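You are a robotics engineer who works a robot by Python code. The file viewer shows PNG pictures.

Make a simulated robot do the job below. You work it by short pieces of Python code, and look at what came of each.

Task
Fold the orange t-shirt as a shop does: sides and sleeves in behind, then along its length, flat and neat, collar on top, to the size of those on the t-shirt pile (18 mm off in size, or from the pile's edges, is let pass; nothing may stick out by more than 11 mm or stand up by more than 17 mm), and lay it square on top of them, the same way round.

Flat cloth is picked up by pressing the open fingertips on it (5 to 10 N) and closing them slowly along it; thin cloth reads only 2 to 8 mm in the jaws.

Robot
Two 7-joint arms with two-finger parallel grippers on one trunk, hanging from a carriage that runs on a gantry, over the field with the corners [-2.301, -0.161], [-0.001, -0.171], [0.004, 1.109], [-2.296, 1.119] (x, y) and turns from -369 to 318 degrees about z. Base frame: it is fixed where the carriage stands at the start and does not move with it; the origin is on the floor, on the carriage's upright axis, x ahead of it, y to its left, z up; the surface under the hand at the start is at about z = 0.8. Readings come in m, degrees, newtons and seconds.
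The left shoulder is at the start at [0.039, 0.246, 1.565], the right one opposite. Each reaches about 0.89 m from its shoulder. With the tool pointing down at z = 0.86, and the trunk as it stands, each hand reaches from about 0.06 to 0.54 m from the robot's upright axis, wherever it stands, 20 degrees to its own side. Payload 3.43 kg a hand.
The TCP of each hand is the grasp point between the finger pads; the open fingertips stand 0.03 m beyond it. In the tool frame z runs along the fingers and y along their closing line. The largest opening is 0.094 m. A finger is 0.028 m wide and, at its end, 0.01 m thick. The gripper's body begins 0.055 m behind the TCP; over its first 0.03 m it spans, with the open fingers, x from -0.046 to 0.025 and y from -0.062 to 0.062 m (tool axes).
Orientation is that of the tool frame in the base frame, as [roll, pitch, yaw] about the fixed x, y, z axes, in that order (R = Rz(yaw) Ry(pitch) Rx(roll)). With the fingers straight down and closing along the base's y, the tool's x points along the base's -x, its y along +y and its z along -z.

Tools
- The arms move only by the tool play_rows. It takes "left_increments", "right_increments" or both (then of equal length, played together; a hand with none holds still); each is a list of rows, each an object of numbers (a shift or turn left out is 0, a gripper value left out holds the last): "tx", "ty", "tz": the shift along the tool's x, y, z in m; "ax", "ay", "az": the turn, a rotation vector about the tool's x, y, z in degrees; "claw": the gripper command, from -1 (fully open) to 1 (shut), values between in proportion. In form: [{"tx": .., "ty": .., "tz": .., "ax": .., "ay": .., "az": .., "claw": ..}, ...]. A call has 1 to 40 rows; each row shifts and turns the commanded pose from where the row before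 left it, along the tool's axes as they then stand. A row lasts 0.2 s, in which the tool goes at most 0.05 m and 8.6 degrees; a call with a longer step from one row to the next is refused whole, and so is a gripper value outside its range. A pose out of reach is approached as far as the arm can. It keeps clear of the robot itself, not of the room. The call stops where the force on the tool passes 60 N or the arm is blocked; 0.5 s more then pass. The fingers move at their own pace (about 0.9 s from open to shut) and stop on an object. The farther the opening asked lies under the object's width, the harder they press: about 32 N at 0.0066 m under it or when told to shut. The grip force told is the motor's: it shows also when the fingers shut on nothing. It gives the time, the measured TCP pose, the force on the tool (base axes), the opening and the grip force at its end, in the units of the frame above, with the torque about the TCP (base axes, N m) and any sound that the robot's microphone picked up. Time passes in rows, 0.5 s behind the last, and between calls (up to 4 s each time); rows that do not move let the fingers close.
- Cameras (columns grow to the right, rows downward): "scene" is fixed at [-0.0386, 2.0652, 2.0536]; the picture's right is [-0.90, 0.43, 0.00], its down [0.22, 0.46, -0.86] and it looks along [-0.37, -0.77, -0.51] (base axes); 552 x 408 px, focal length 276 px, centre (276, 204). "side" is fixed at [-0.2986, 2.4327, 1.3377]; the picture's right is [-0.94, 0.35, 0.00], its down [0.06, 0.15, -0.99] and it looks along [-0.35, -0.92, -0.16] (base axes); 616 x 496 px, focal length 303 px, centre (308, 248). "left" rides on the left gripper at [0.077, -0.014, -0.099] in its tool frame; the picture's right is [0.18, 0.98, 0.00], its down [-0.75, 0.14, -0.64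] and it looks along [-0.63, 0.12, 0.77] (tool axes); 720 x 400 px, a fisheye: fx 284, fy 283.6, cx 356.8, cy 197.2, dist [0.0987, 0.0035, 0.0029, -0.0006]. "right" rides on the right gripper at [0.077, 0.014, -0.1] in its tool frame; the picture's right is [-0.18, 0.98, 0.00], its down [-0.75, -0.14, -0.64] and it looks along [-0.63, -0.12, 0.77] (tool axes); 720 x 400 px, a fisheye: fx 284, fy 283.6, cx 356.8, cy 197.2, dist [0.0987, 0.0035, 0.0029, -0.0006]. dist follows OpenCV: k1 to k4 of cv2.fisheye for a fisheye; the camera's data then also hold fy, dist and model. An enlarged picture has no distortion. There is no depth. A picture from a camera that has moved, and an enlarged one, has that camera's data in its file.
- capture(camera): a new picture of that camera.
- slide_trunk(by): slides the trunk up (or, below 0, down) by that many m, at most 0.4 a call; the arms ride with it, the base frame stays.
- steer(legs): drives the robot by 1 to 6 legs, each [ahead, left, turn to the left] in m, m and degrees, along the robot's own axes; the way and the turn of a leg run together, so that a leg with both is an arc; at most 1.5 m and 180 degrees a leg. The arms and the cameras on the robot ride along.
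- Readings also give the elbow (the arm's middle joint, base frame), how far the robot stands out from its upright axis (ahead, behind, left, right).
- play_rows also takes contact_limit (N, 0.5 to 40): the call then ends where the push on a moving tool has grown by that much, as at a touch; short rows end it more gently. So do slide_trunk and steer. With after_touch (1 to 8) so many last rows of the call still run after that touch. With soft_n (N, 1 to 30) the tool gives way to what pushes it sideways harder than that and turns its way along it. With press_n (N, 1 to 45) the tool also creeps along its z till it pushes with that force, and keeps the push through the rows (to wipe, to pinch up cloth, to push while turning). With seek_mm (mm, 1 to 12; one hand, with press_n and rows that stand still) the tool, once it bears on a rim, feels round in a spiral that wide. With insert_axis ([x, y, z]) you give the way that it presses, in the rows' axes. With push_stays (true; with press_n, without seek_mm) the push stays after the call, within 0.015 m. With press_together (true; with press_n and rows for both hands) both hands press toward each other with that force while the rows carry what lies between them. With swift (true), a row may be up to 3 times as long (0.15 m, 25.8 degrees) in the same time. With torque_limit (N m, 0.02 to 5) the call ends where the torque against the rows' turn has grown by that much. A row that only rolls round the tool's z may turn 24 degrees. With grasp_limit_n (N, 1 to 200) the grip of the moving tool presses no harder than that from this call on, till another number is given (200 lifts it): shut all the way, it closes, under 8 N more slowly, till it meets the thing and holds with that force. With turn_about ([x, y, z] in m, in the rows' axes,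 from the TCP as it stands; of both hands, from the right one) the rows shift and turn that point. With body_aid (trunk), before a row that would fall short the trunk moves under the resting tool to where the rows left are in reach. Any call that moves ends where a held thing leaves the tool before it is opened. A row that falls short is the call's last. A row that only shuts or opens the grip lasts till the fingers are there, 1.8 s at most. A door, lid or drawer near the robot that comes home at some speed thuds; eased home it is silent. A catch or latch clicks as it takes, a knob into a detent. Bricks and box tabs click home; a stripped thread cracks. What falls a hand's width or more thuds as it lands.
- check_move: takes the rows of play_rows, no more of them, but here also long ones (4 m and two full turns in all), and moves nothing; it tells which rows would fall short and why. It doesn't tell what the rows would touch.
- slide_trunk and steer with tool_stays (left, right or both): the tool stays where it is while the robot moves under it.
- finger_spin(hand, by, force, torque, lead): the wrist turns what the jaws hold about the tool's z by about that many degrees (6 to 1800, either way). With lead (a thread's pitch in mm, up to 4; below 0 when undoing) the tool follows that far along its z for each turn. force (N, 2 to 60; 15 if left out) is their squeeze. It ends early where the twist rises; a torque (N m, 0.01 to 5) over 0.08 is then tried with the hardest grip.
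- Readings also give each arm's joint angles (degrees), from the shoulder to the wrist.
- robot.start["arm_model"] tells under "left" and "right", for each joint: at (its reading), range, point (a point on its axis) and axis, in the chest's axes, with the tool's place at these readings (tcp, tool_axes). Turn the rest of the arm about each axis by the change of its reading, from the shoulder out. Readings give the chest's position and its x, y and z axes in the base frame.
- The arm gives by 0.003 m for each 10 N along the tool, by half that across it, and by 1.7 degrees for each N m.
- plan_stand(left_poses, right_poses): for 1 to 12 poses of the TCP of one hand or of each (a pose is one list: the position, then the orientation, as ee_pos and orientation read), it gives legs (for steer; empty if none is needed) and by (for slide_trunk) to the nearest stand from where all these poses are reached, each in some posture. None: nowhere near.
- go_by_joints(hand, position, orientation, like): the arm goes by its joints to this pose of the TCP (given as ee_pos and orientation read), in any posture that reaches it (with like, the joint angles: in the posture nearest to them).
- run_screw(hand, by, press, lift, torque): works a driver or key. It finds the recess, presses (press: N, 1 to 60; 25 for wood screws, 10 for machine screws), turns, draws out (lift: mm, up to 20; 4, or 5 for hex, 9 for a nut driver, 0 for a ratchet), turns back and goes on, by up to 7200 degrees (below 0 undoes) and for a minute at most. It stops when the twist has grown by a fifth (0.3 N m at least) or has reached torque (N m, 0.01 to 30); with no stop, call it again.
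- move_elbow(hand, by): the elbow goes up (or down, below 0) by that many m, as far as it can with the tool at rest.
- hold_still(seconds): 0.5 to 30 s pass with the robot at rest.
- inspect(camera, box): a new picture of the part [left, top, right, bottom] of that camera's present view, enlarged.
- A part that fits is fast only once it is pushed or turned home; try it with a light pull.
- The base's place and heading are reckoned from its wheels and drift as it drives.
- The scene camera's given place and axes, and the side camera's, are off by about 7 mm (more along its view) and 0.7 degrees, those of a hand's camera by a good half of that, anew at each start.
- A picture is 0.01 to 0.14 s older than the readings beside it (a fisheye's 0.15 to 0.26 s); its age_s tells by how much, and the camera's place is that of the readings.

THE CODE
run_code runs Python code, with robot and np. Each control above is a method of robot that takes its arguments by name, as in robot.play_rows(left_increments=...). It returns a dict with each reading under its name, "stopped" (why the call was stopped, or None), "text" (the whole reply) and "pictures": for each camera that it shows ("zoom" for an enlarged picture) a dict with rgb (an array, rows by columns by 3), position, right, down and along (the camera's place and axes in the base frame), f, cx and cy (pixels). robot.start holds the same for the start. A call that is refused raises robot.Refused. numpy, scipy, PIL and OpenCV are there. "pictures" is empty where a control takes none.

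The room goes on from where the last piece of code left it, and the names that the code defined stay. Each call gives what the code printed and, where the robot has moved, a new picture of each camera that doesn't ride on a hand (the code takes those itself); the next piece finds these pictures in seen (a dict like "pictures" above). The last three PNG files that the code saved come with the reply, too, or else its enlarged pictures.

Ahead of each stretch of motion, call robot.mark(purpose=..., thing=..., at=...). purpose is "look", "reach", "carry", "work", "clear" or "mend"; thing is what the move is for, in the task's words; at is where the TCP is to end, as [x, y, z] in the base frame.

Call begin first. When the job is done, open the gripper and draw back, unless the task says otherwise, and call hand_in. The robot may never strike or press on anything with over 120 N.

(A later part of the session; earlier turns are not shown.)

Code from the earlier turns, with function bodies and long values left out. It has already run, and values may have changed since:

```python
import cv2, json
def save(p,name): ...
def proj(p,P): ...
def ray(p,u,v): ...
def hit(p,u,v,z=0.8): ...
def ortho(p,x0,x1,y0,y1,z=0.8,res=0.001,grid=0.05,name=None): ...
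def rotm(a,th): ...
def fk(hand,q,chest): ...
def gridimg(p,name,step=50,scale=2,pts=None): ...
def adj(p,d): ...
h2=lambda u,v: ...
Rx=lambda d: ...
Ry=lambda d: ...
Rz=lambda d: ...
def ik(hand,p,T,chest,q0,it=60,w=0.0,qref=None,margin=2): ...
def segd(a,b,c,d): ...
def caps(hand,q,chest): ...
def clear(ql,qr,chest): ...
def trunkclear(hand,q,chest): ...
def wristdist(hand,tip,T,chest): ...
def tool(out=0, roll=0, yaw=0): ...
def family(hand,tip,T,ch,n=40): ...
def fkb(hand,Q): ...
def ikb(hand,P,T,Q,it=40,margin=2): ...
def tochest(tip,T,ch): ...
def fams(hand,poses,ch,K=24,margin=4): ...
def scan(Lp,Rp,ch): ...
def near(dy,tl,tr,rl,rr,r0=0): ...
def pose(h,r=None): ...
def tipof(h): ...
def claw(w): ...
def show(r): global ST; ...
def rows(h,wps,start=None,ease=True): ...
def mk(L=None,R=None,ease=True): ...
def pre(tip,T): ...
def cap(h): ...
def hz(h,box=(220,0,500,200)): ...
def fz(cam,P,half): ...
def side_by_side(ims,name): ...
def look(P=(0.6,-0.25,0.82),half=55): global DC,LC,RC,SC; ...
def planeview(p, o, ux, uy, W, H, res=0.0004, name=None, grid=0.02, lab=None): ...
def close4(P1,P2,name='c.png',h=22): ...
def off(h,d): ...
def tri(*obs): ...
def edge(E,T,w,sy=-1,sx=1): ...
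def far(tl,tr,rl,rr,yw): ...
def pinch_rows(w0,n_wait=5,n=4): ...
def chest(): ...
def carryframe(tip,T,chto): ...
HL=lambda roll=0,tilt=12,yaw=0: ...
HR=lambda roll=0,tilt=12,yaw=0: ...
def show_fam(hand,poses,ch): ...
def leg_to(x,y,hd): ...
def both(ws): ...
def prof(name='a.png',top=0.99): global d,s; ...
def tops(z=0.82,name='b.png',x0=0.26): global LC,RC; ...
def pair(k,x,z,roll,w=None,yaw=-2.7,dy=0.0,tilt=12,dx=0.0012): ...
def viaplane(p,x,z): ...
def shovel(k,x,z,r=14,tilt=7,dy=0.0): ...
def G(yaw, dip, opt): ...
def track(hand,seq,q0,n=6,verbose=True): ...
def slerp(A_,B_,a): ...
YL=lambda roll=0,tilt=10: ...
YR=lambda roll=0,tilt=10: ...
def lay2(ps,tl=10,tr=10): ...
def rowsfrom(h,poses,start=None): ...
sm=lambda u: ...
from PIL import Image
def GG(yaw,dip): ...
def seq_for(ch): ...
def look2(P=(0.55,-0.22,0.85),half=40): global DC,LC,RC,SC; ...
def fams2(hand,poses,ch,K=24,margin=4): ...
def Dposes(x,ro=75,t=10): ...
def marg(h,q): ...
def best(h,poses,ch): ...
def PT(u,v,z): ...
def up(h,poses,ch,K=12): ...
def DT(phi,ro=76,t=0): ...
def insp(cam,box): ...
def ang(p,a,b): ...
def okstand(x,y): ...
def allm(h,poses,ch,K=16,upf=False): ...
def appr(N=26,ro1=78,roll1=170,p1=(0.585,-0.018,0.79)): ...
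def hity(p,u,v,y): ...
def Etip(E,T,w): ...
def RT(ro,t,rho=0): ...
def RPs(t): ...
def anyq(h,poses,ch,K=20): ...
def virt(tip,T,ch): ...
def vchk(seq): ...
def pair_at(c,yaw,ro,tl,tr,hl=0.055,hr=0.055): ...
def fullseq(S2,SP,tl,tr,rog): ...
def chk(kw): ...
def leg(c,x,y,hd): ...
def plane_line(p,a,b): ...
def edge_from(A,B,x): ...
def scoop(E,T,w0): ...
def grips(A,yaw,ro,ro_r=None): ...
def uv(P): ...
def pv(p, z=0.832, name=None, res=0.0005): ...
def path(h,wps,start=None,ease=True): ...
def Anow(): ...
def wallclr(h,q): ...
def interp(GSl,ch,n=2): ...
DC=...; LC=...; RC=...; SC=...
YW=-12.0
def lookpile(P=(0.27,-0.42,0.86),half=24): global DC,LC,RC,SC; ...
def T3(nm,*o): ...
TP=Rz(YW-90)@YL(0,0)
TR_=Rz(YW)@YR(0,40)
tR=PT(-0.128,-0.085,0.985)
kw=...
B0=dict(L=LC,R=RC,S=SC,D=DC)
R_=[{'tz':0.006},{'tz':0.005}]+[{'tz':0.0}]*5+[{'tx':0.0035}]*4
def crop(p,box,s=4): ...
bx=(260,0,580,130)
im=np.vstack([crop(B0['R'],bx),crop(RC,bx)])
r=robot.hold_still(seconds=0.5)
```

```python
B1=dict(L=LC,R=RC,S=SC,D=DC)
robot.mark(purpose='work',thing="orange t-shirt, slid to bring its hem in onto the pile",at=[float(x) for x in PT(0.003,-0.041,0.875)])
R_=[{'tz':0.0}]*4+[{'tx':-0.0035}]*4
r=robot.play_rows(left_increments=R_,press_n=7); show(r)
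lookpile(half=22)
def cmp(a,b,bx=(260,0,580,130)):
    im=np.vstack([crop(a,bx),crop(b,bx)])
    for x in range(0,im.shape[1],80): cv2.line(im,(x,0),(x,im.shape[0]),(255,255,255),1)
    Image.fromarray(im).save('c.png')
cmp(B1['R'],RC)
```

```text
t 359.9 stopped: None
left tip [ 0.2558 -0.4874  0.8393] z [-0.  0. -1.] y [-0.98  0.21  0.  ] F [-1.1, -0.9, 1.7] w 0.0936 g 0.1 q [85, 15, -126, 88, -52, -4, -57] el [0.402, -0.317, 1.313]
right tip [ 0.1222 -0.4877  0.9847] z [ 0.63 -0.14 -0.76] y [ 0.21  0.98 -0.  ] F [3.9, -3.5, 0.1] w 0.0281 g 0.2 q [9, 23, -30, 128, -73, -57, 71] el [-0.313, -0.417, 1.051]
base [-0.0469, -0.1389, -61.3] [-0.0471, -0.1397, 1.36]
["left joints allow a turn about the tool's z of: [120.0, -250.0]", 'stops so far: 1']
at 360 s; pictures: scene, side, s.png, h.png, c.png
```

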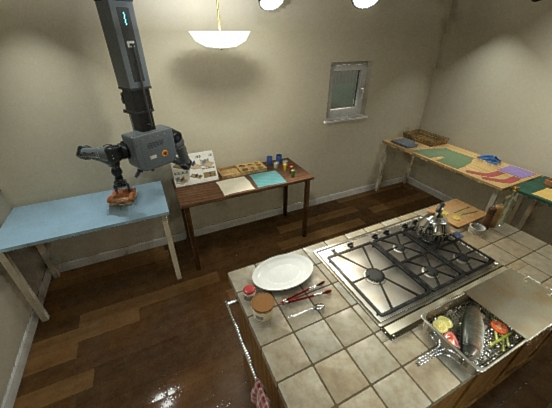

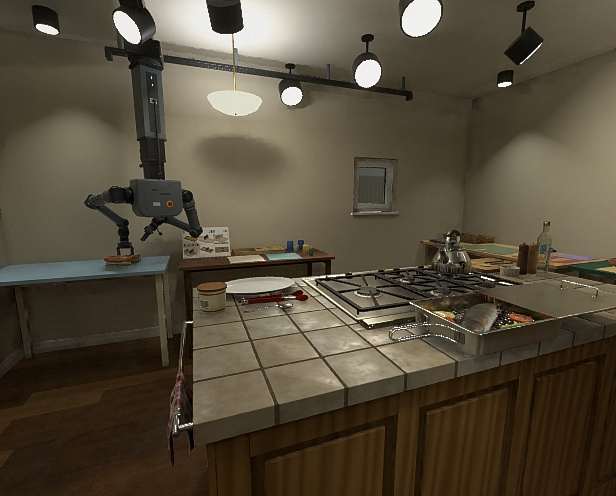

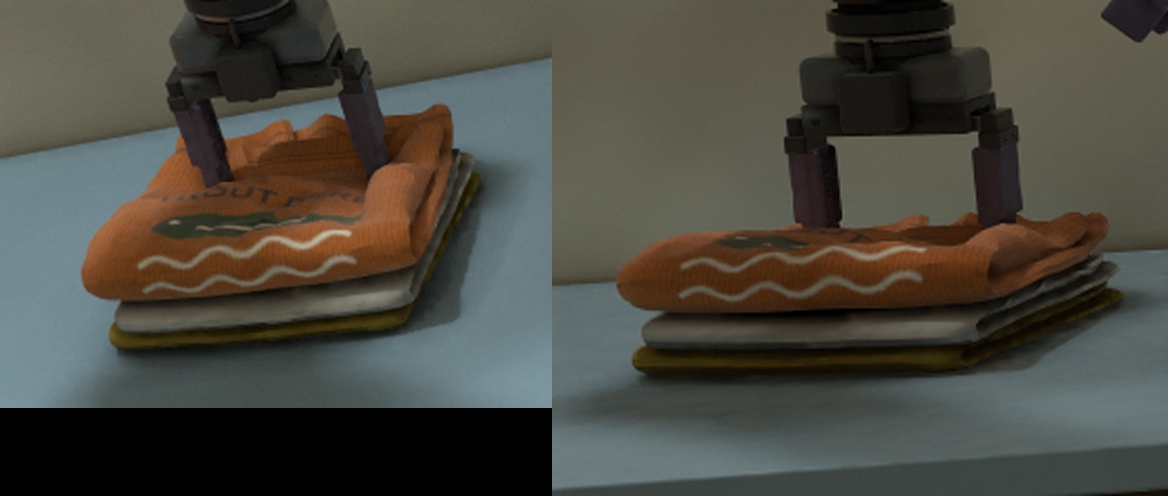

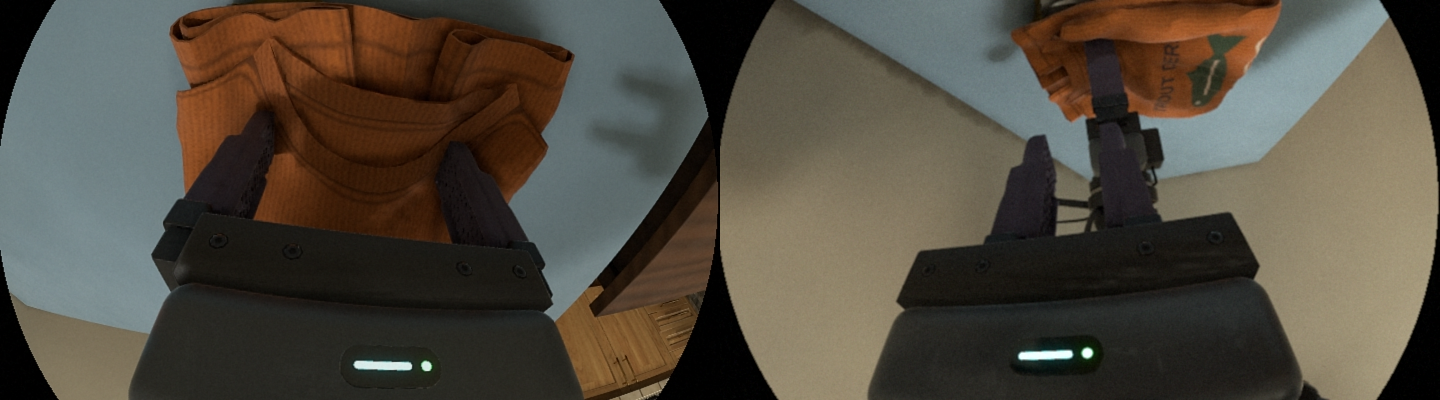

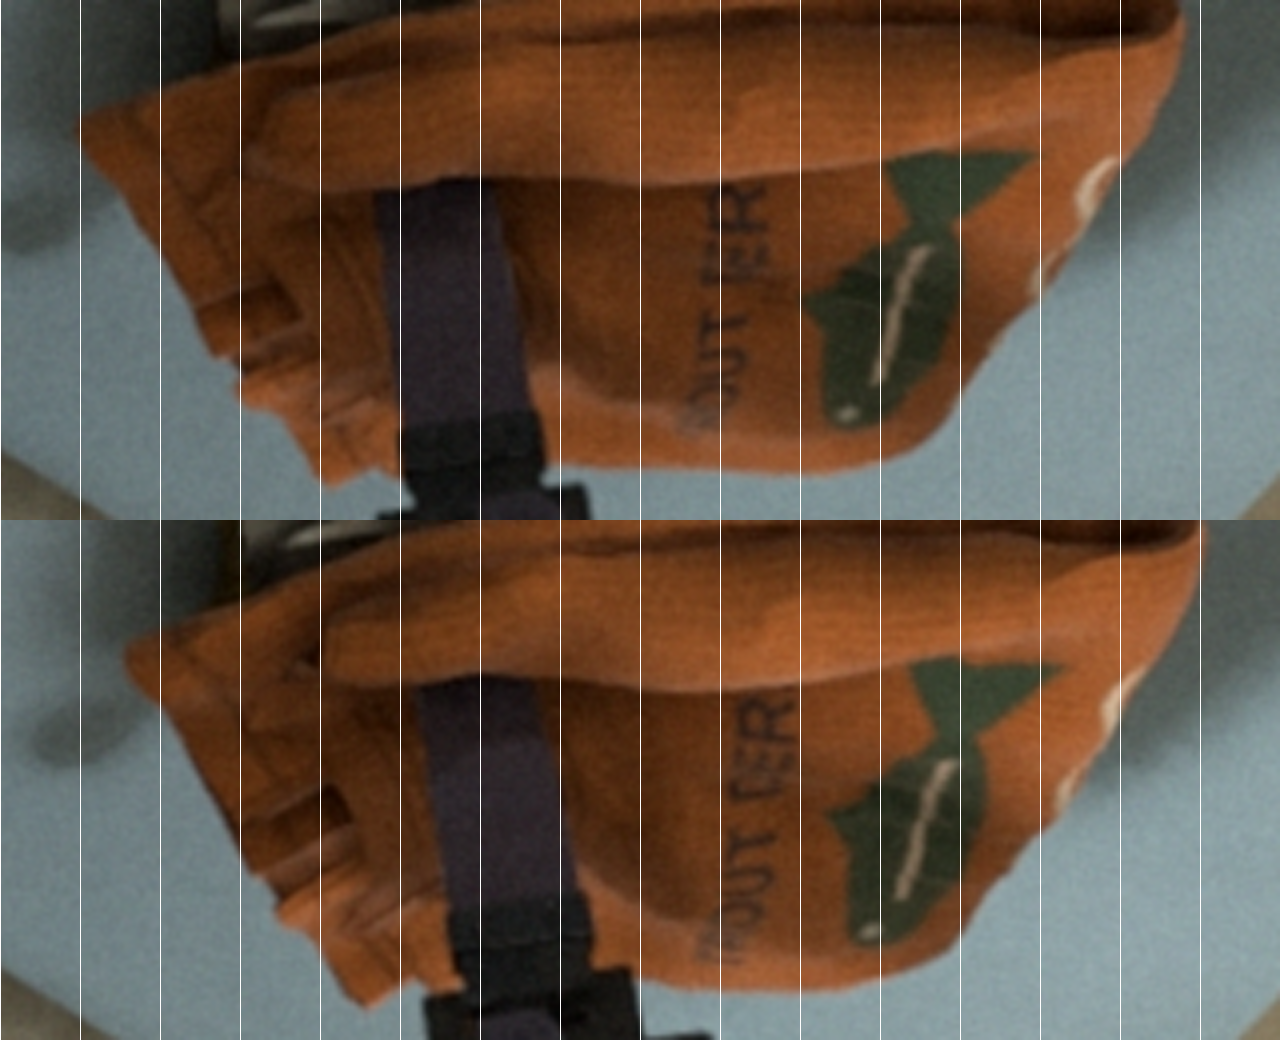

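```python
B2=dict(L=LC,R=RC,S=SC,D=DC)
R_=[{'tx':-0.004}]*4
r=robot.play_rows(left_increments=R_,press_n=6); show(r)
lookpile(half=22)
cmp(B0['R'],RC)
```

```text
t 361.2 stopped: None
left tip [ 0.2597 -0.4722  0.8358] z [-0. -0. -1.] y [-0.98  0.21  0.  ] F [-1.1, -1.1, 2.6] w 0.0936 g 0.1 q [85, 17, -127, 91, -52, -5, -57] el [0.411, -0.31, 1.312]
right tip [ 0.1223 -0.4877  0.9847] z [ 0.63 -0.14 -0.76] y [ 0.21  0.98 -0.  ] F [3.9, -3.2, 0.0] w 0.0281 g 0.0 q [9, 23, -30, 128, -73, -57, 71] el [-0.313, -0.417, 1.051]
base [-0.0469, -0.1389, -61.3] [-0.0471, -0.1397, 1.36]
["left joints allow a turn about the tool's z of: [120.0, -250.0]", 'stops so far: 1']
at 362 s; pictures: scene, side, s.png, h.png, c.png
```

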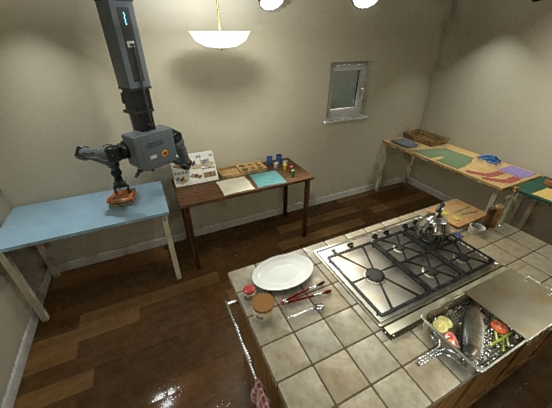

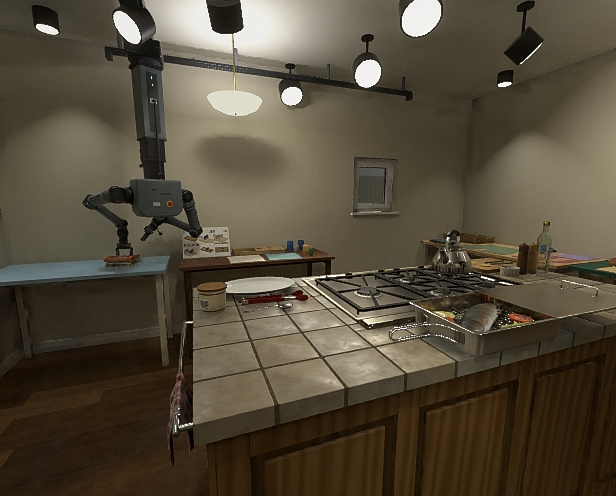

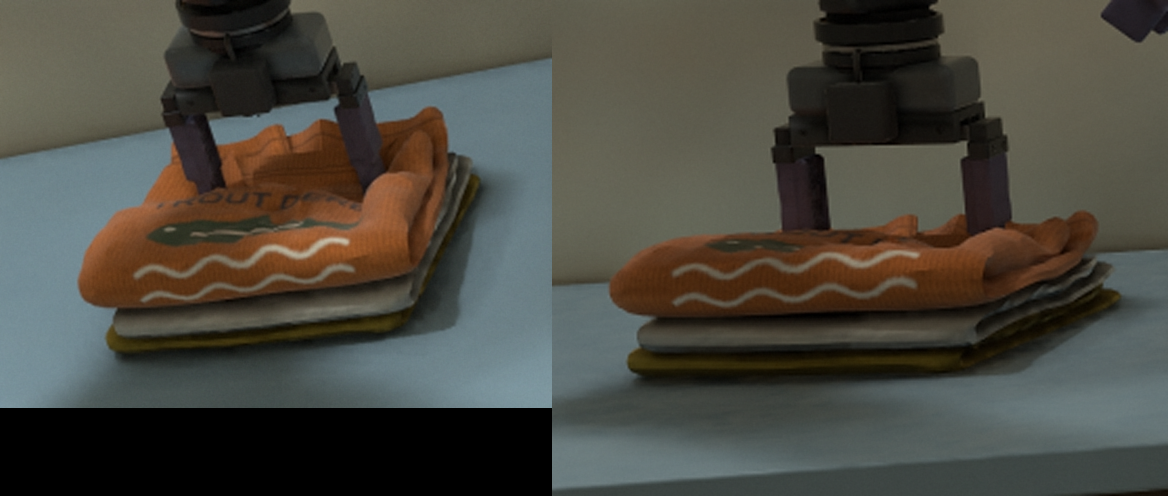

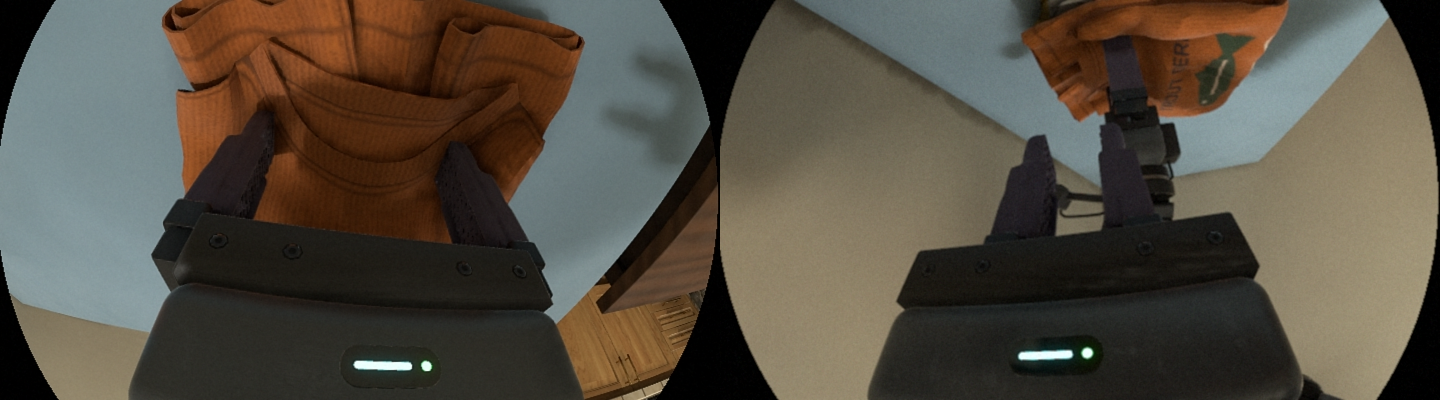

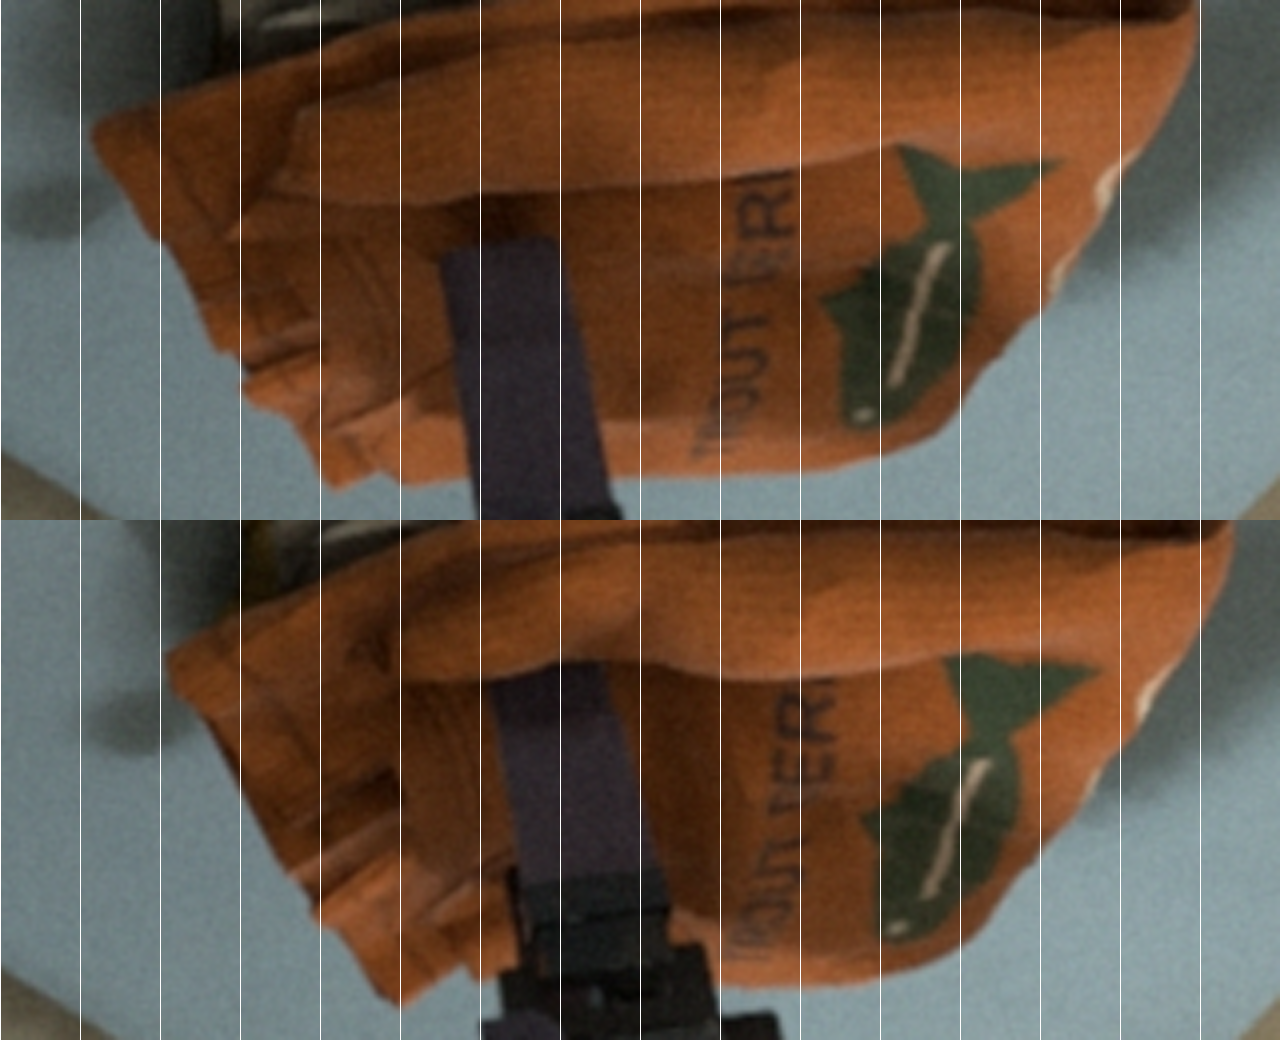

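```python
TN=Rz(YW)@YL(-5,0)
kw=mk([(3,PT(0.003,-0.040,0.872),TP,0.094),(16,PT(0.004,-0.085,0.915),TN,0.034)])
if chk(kw):
    robot.mark(purpose='reach',thing="orange t-shirt's back neckband",at=[float(x) for x in PT(0.004,-0.088,0.945)])
    r=robot.play_rows(**kw); show(r)
    lookpile(half=22)
    cmp(B0['R'],RC)
```

```text
left_increments 16 max step 0.0152 9.55
every row is in reach
at 364 s; pictures: scene, side
```

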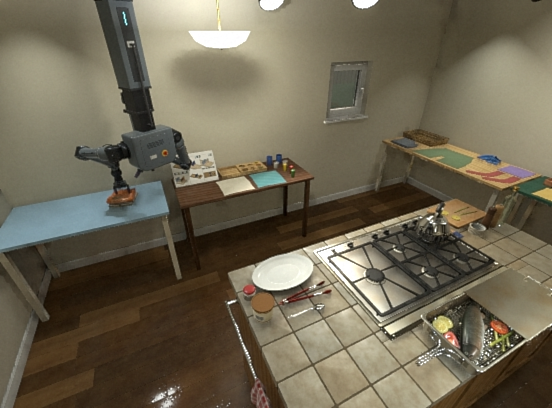

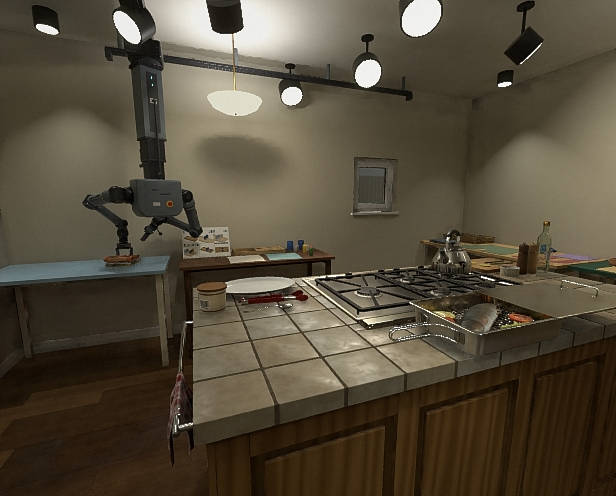

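```python
kw=mk([(4,PT(0.003,-0.041,0.886),TP,0.094),(19,PT(0.004,-0.085,0.915),TN,0.034)])
if chk(kw):
    robot.mark(purpose='reach',thing="orange t-shirt's back neckband",at=[float(x) for x in PT(0.004,-0.088,0.945)])
    r=robot.play_rows(**kw); show(r)
    lookpile(half=22)
    cmp(B0['R'],RC)
```

```text
left_increments 19 max step 0.0158 8.29
every row is in reach
t 367.8 stopped: None
left tip [ 0.2498 -0.5136  0.9139] z [ 0.02  0.09 -1.  ] y [-0.21 -0.97 -0.09] F [0.4, 0.3, -0.3] w 0.0338 g 0.1 q [85, 14, -110, 83, -72, 0, 29] el [0.395, -0.324, 1.319]
right tip [ 0.1226 -0.4867  0.9848] z [ 0.63 -0.14 -0.76] y [ 0.21  0.98 -0.  ] F [3.1, -3.0, 1.2] w 0.0281 g 0.1 q [9, 23, -30, 128, -73, -57, 71] el [-0.313, -0.417, 1.051]
base [-0.0469, -0.1389, -61.3] [-0.0471, -0.1392, 1.36]
["left joints allow a turn about the tool's z of: [220.0, -140.0]", 'stops so far: 1']
at 368 s; pictures: scene, side, s.png, h.png, c.png
```

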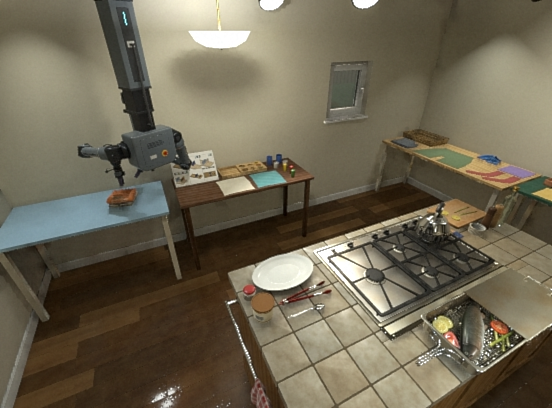

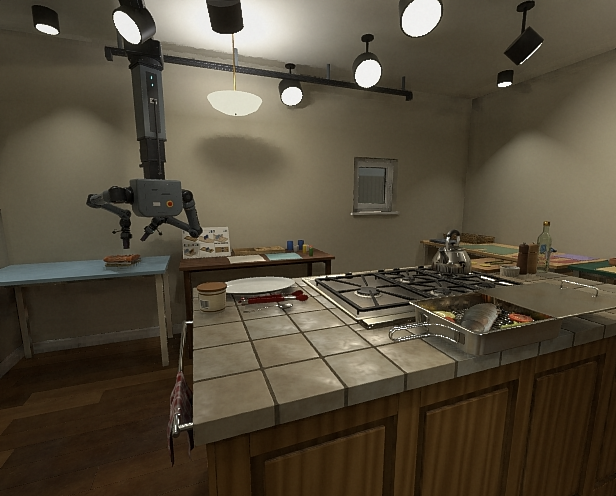

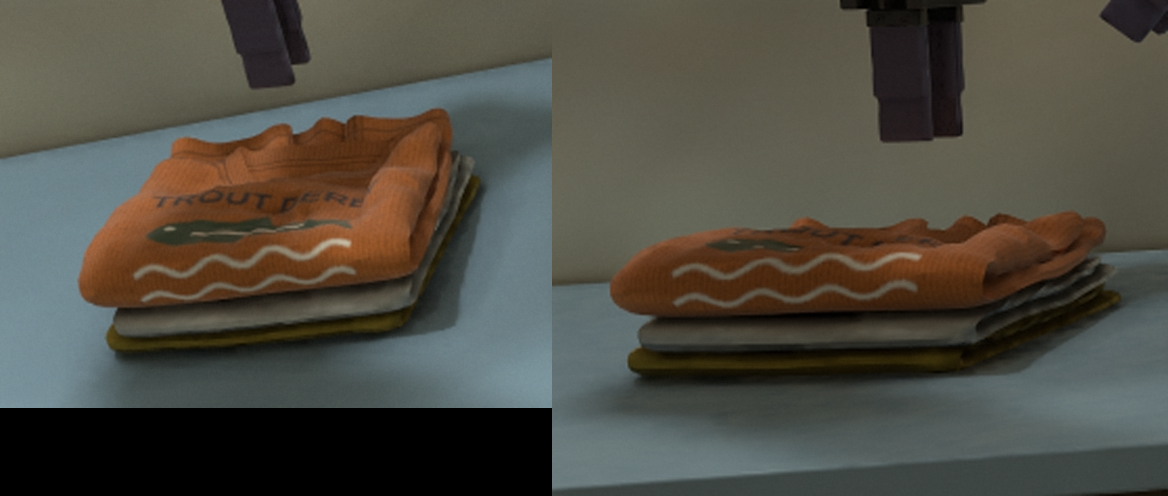

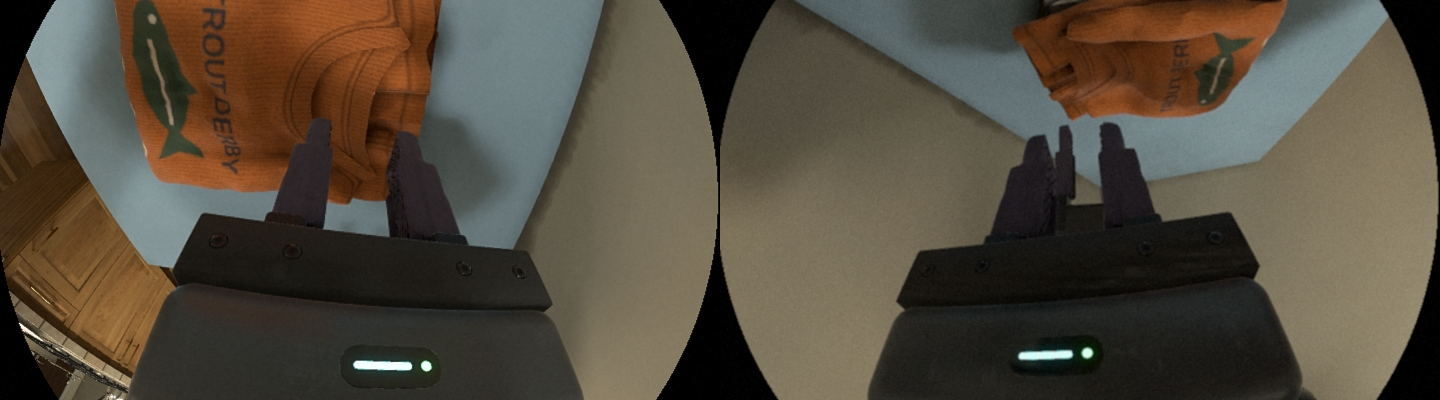

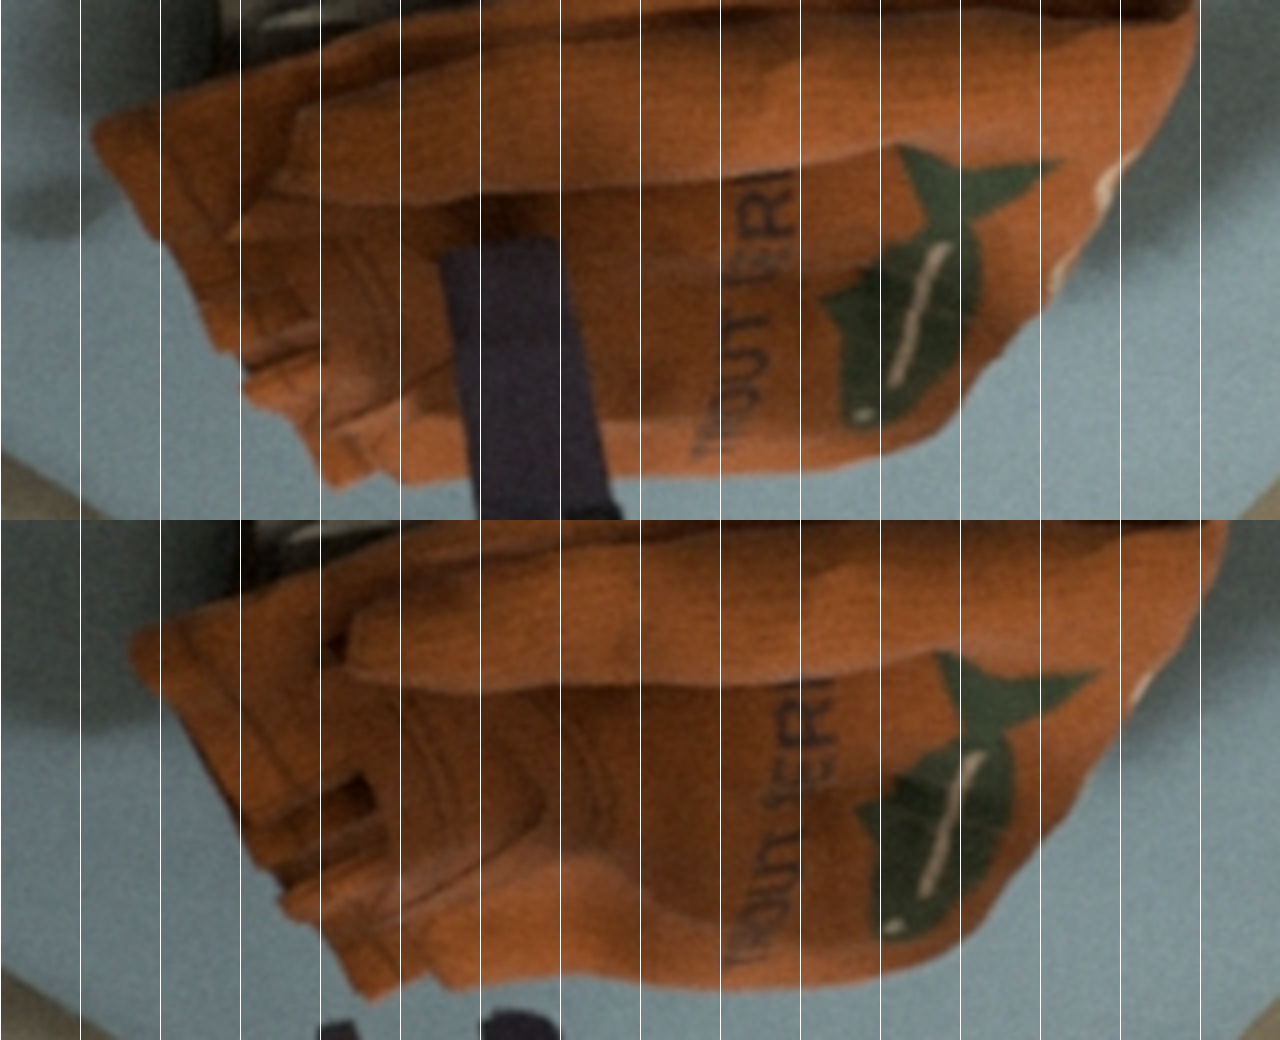

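```python
def shift(a,b,box):
    ta=cv2.cvtColor(np.ascontiguousarray(a['rgb']),cv2.COLOR_RGB2GRAY).astype(np.float32); tb=cv2.cvtColor(np.ascontiguousarray(b['rgb']),cv2.COLOR_RGB2GRAY).astype(np.float32)
    t=ta[box[1]:box[3],box[0]:box[2]]; m=14
    s=tb[box[1]-m:box[3]+m,box[0]-m:box[2]+m]
    res=cv2.matchTemplate(cv2.resize(s,None,fx=4,fy=4),cv2.resize(t,None,fx=4,fy=4),cv2.TM_CCOEFF_NORMED); _,mx,_,loc=cv2.minMaxLoc(res)
    return np.array(loc)/4-m,round(mx,3)
for nm,key,now,box,z in [('must near +x','S',SC,(100,326,150,360),0.81),('must near -x','S',SC,(385,305,430,335),0.81),('must far -x','S',SC,(466,168,495,200),0.81),('white near +x','S',SC,(108,305,140,325),0.828),('white far -x','S',SC,(462,148,488,170),0.826)]:
    d,q=shift(B0[key],now,box); c=np.array([(box[0]+box[2])/2,(box[1]+box[3])/2])
    print(nm,d,q,uv(hit(now,*(c+d),z))-uv(hit(B0[key],*c,z)))
for nm,key,now,box in [('D must near +x','D',DC,(75,345,110,385)),('D must far -x','D',DC,(555,282,585,315)),('D white near +x','D',DC,(85,318,115,345))]:
    print(nm,shift(B0[key],now,box))
LZ=hz('left',(250,0,470,210)); RZ=hz('right',(280,0,450,130))
side_by_side([LZ['rgb'],RZ['rgb']],'z.png')
```

```text
must near +x [-3.  5.] 0.98 [0.0002 0.0065]
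must near -x [-1.25  4.5 ] 0.951 [-0.0004  0.0062]
must far -x [0.5 2.5] 0.885 [-0.001   0.0041]
white near +x [-2.75  5.25] 0.977 [-0.0001  0.0071]
white far -x [-4.75 11.25] 0.791 [0.0002 0.0174]
D must near +x (array([-5.5,  2.5]), 0.988)
D must far -x (array([-11.  ,  -3.75]), 0.836)
D white near +x (array([-5.75,  4.75]), 0.95)
at 368 s; pictures: z.png
```

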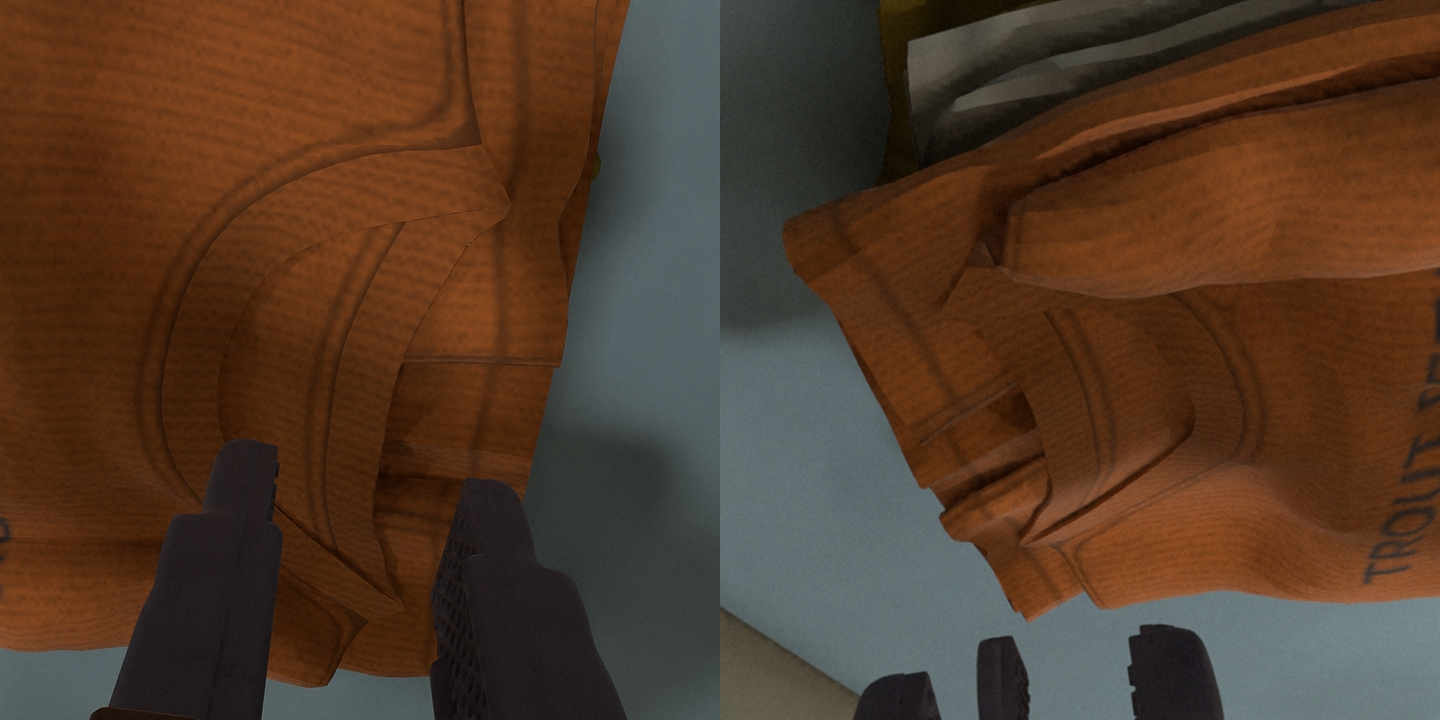

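```python
print('L cam',uv(LZ['position']),LZ['position'][2],'R cam',uv(RZ['position']),RZ['position'][2])
R7=lambda x,y:(RZ,x-720,y)
T3('neck +x',(LZ,510,205),R7(1020,545))
T3('neck -x',(LZ,403,607),R7(942,303))
T3('shoulder seam -x',(LZ,366,620),R7(978,238))
T3('front rib inner V',(LZ,219,385),R7(1194,418))
T3('front rib outer V',(LZ,161,400),R7(1245,415))
T3('neckband edge mid',(LZ,389,410),R7(1035,420))
T3('neckband seam mid',(LZ,332,410),R7(1090,415))
T3('+x flap edge at hem',(LZ,560,366),R7(941,517))
T3('+x flap edge at neck',(LZ,404,360),R7(1045,456))
T3('-x flap edge at neck',(LZ,378,478),R7(1019,383))
T3('shoulder corner -x',(LZ,326,686),R7(1020,198))
for nm,p,(a,b),z in [('hem -x corner',RZ,(64,224),0.85),('hem +x corner',RZ,(308,620),0.85),('shoulder +x',RZ,(382,608),0.855),('-x flap edge at hem',RZ,(200,445),0.85),('hem centre',RZ,(200,487),0.843),('white -x low corner',RZ,(189,42),0.822),('must -x',RZ,(158,0),0.806)]:
    P=hit(p,a,b,z); print(nm,uv(P))
T3('eye',(LC,147,-0),(RC,1204-720,101)) if False else None
```

```text
L cam [ 0.0805 -0.0806] 1.0443 R cam [-0.2703 -0.0705] 1.0343
neck +x uv [ 0.0545 -0.1026] z 0.8507 [[1.4, 0.4], [1.2, -0.2]]
neck -x uv [-0.0541 -0.1045] z 0.8467 [[-1.8, -0.6], [-3.0, 1.1]]
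shoulder seam -x uv [-0.0652 -0.094 ] z 0.8418 [[-4.5, -1.3], [-8.2, 2.4]]
front rib inner V uv [ 0.0025 -0.0443] z 0.8511 [[-0.9, -0.2], [-1.0, 0.1]]
front rib outer V uv [-0.0024 -0.0312] z 0.8564 [[-1.7, -0.3], [-1.9, -0.0]]
neckband edge mid uv [ 0.0023 -0.0882] z 0.8421 [[2.4, 0.7], [2.9, -0.5]]
neckband seam mid uv [ 0.0003 -0.0731] z 0.8454 [[-0.1, -0.0], [-0.0, 0.1]]
+x flap edge at hem uv [ 0.0257 -0.1239] z 0.8527 [[0.2, 0.1], [0.2, 0.0]]
+x flap edge at neck uv [ 0.0165 -0.0883] z 0.8448 [[0.2, 0.0], [0.2, 0.0]]
-x flap edge at neck uv [-0.0165 -0.0897] z 0.8434 [[3.1, 0.9], [4.1, -0.8]]
shoulder corner -x uv [-0.0854 -0.0844] z 0.8536 [[-9.5, -2.4], [-19.3, 5.0]]
hem -x corner [-0.0883 -0.1298]
hem +x corner [ 0.1131 -0.1094]
shoulder +x [ 0.1034 -0.0795]
-x flap edge at hem [-0.0077 -0.1217]
hem centre [ 0.0228 -0.1291]
white -x low corner [-0.0959 -0.098 ]
must -x [-0.0928 -0.1041]
at 368 s; pictures: none, as the robot has not moved
```

```python
kw=mk([(9,PT(0.003,-0.0775,0.835),TN,0.034)])
if chk(kw):
    robot.mark(purpose='reach',thing="orange t-shirt's back neckband",at=[float(x) for x in PT(0.003,-0.080,0.865)])
    r=robot.play_rows(**kw); show(r)
    B3=dict(L=LC,R=RC,S=SC,D=DC)
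    LC=cap('left'); RC=cap('right')
    LZ=hz('left',(270,30,470,220)); RZ=hz('right',(280,0,450,130))
    side_by_side([LZ['rgb'],RZ['rgb']],'z.png')
```

```text
left_increments 9 max step 0.0118 0.05
every row is in reach
t 369.8 stopped: None
left tip [ 0.2517 -0.5098  0.836 ] z [ 0.02  0.08 -1.  ] y [-0.2  -0.98 -0.09] F [-0.1, 1.2, 1.8] w 0.0338 g 0.1 q [78, 11, -116, 75, -64, -2, 25] el [0.377, -0.328, 1.278]
right tip [ 0.1227 -0.487   0.985 ] z [ 0.63 -0.14 -0.76] y [ 0.21  0.98 -0.  ] F [2.5, -2.8, 2.0] w 0.0281 g 0.1 q [9, 23, -30, 128, -73, -57, 71] el [-0.313, -0.416, 1.052]
base [-0.0469, -0.1389, -61.3] [-0.047, -0.1394, 1.3606]
["left joints allow a turn about the tool's z of: [210.0, -160.0]", 'stops so far: 1']
at 370 s; pictures: scene, side, z.png
```

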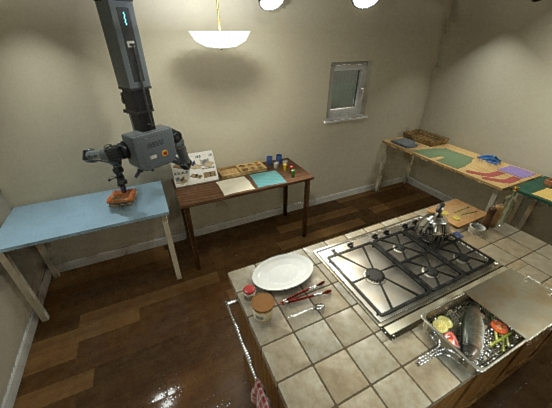

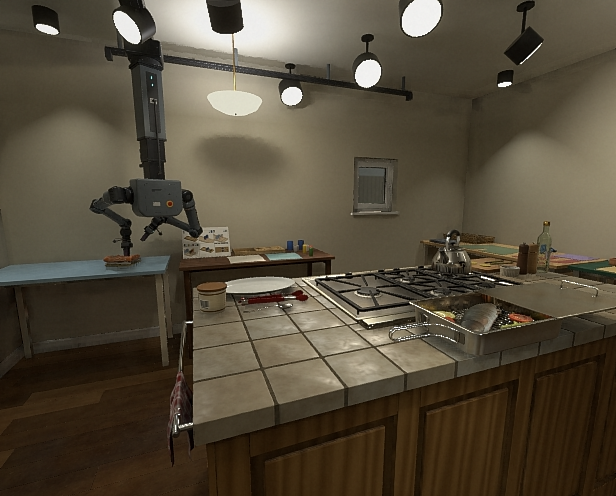

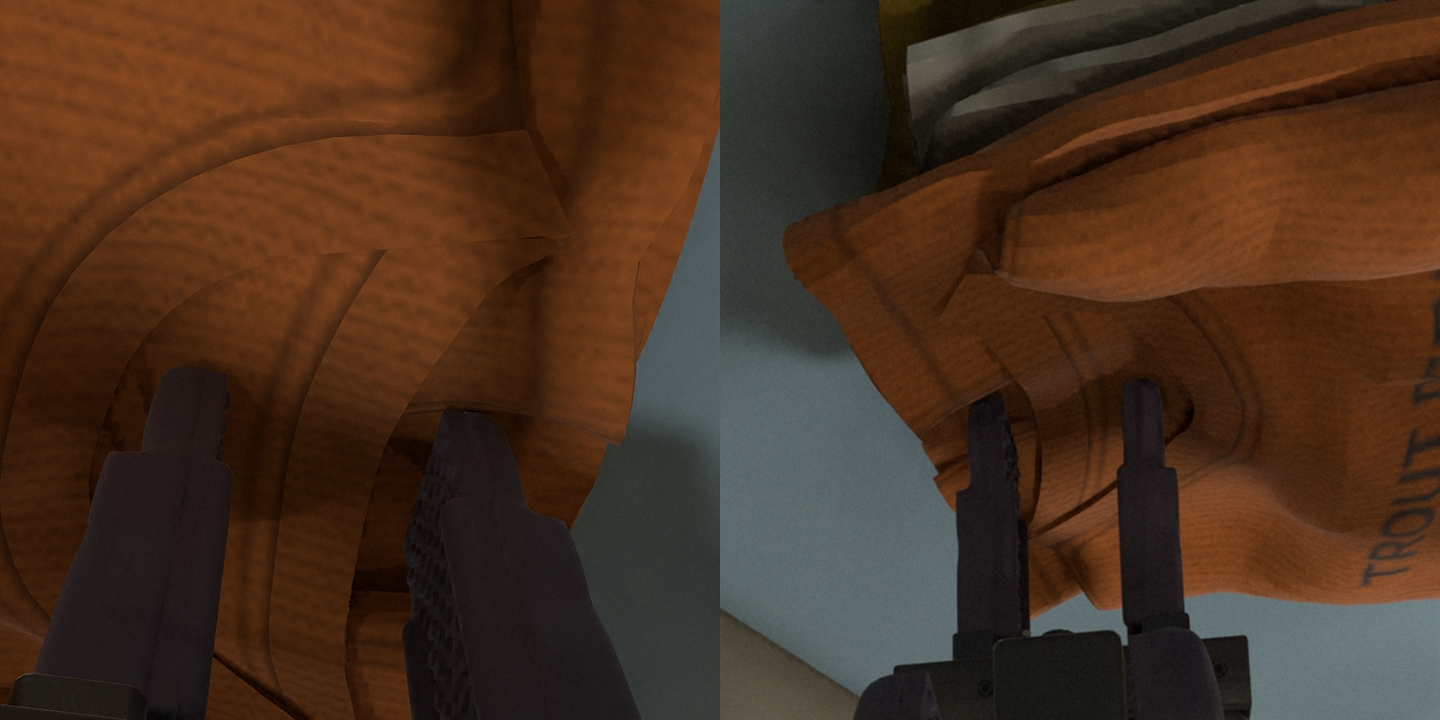

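```python
ws=[0.030,0.026,0.022,0.018,0.014]
P_=[(PT(0.003,-0.0775-0.007*(i+1)/7,0.835),TN,w) for i,w in enumerate(ws)]
P_+=[(PT(0.003,-0.0835,0.835),TN,0.0),(PT(0.003,-0.0845,0.835),TN,0.0)]+[(PT(0.003,-0.0845,0.835),TN,0.0)]*4
P_+=[(PT(0.003,-0.0845,0.839),TN,0.0),(PT(0.003,-0.0845,0.845),TN,0.0),(PT(0.003,-0.0845,0.851),TN,0.0),(PT(0.003,-0.0845,0.854),TN,0.0)]
R_=rowsfrom('left',P_)
for d_ in R_[5:]: d_['claw']=1.0
if chk({'left_increments':R_}):
    robot.mark(purpose='work',thing="orange t-shirt's back neckband, pinched",at=[float(x) for x in PT(0.003,-0.087,0.884)])
    r=robot.play_rows(left_increments=R_); show(r)
    lookpile(half=22)
    LZ=hz('left',(270,30,470,220)); RZ=hz('right',(280,0,450,130))
    side_by_side([LZ['rgb'],RZ['rgb']],'z.png')
```

```text
left_increments 15 max step 0.006 0.37
every row is in reach
t 373.1 stopped: None
left tip [ 0.2495 -0.5149  0.8534] z [ 0.02  0.08 -1.  ] y [-0.21 -0.97 -0.09] F [0.1, 0.4, -1.3] w 0.0021 g 18.8 q [80, 11, -115, 76, -66, -1, 26] el [0.378, -0.329, 1.287]
right tip [ 0.1226 -0.4869  0.9849] z [ 0.63 -0.14 -0.76] y [ 0.21  0.98 -0.  ] F [3.7, -3.6, 1.2] w 0.0281 g 0.0 q [9, 23, -30, 128, -73, -57, 71] el [-0.313, -0.416, 1.052]
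base [-0.0469, -0.1389, -61.3] [-0.0471, -0.1393, 1.3605]
["left joints allow a turn about the tool's z of: [210.0, -150.0]", 'stops so far: 1']
at 373 s; pictures: scene, side, s.png, h.png, z.png
```

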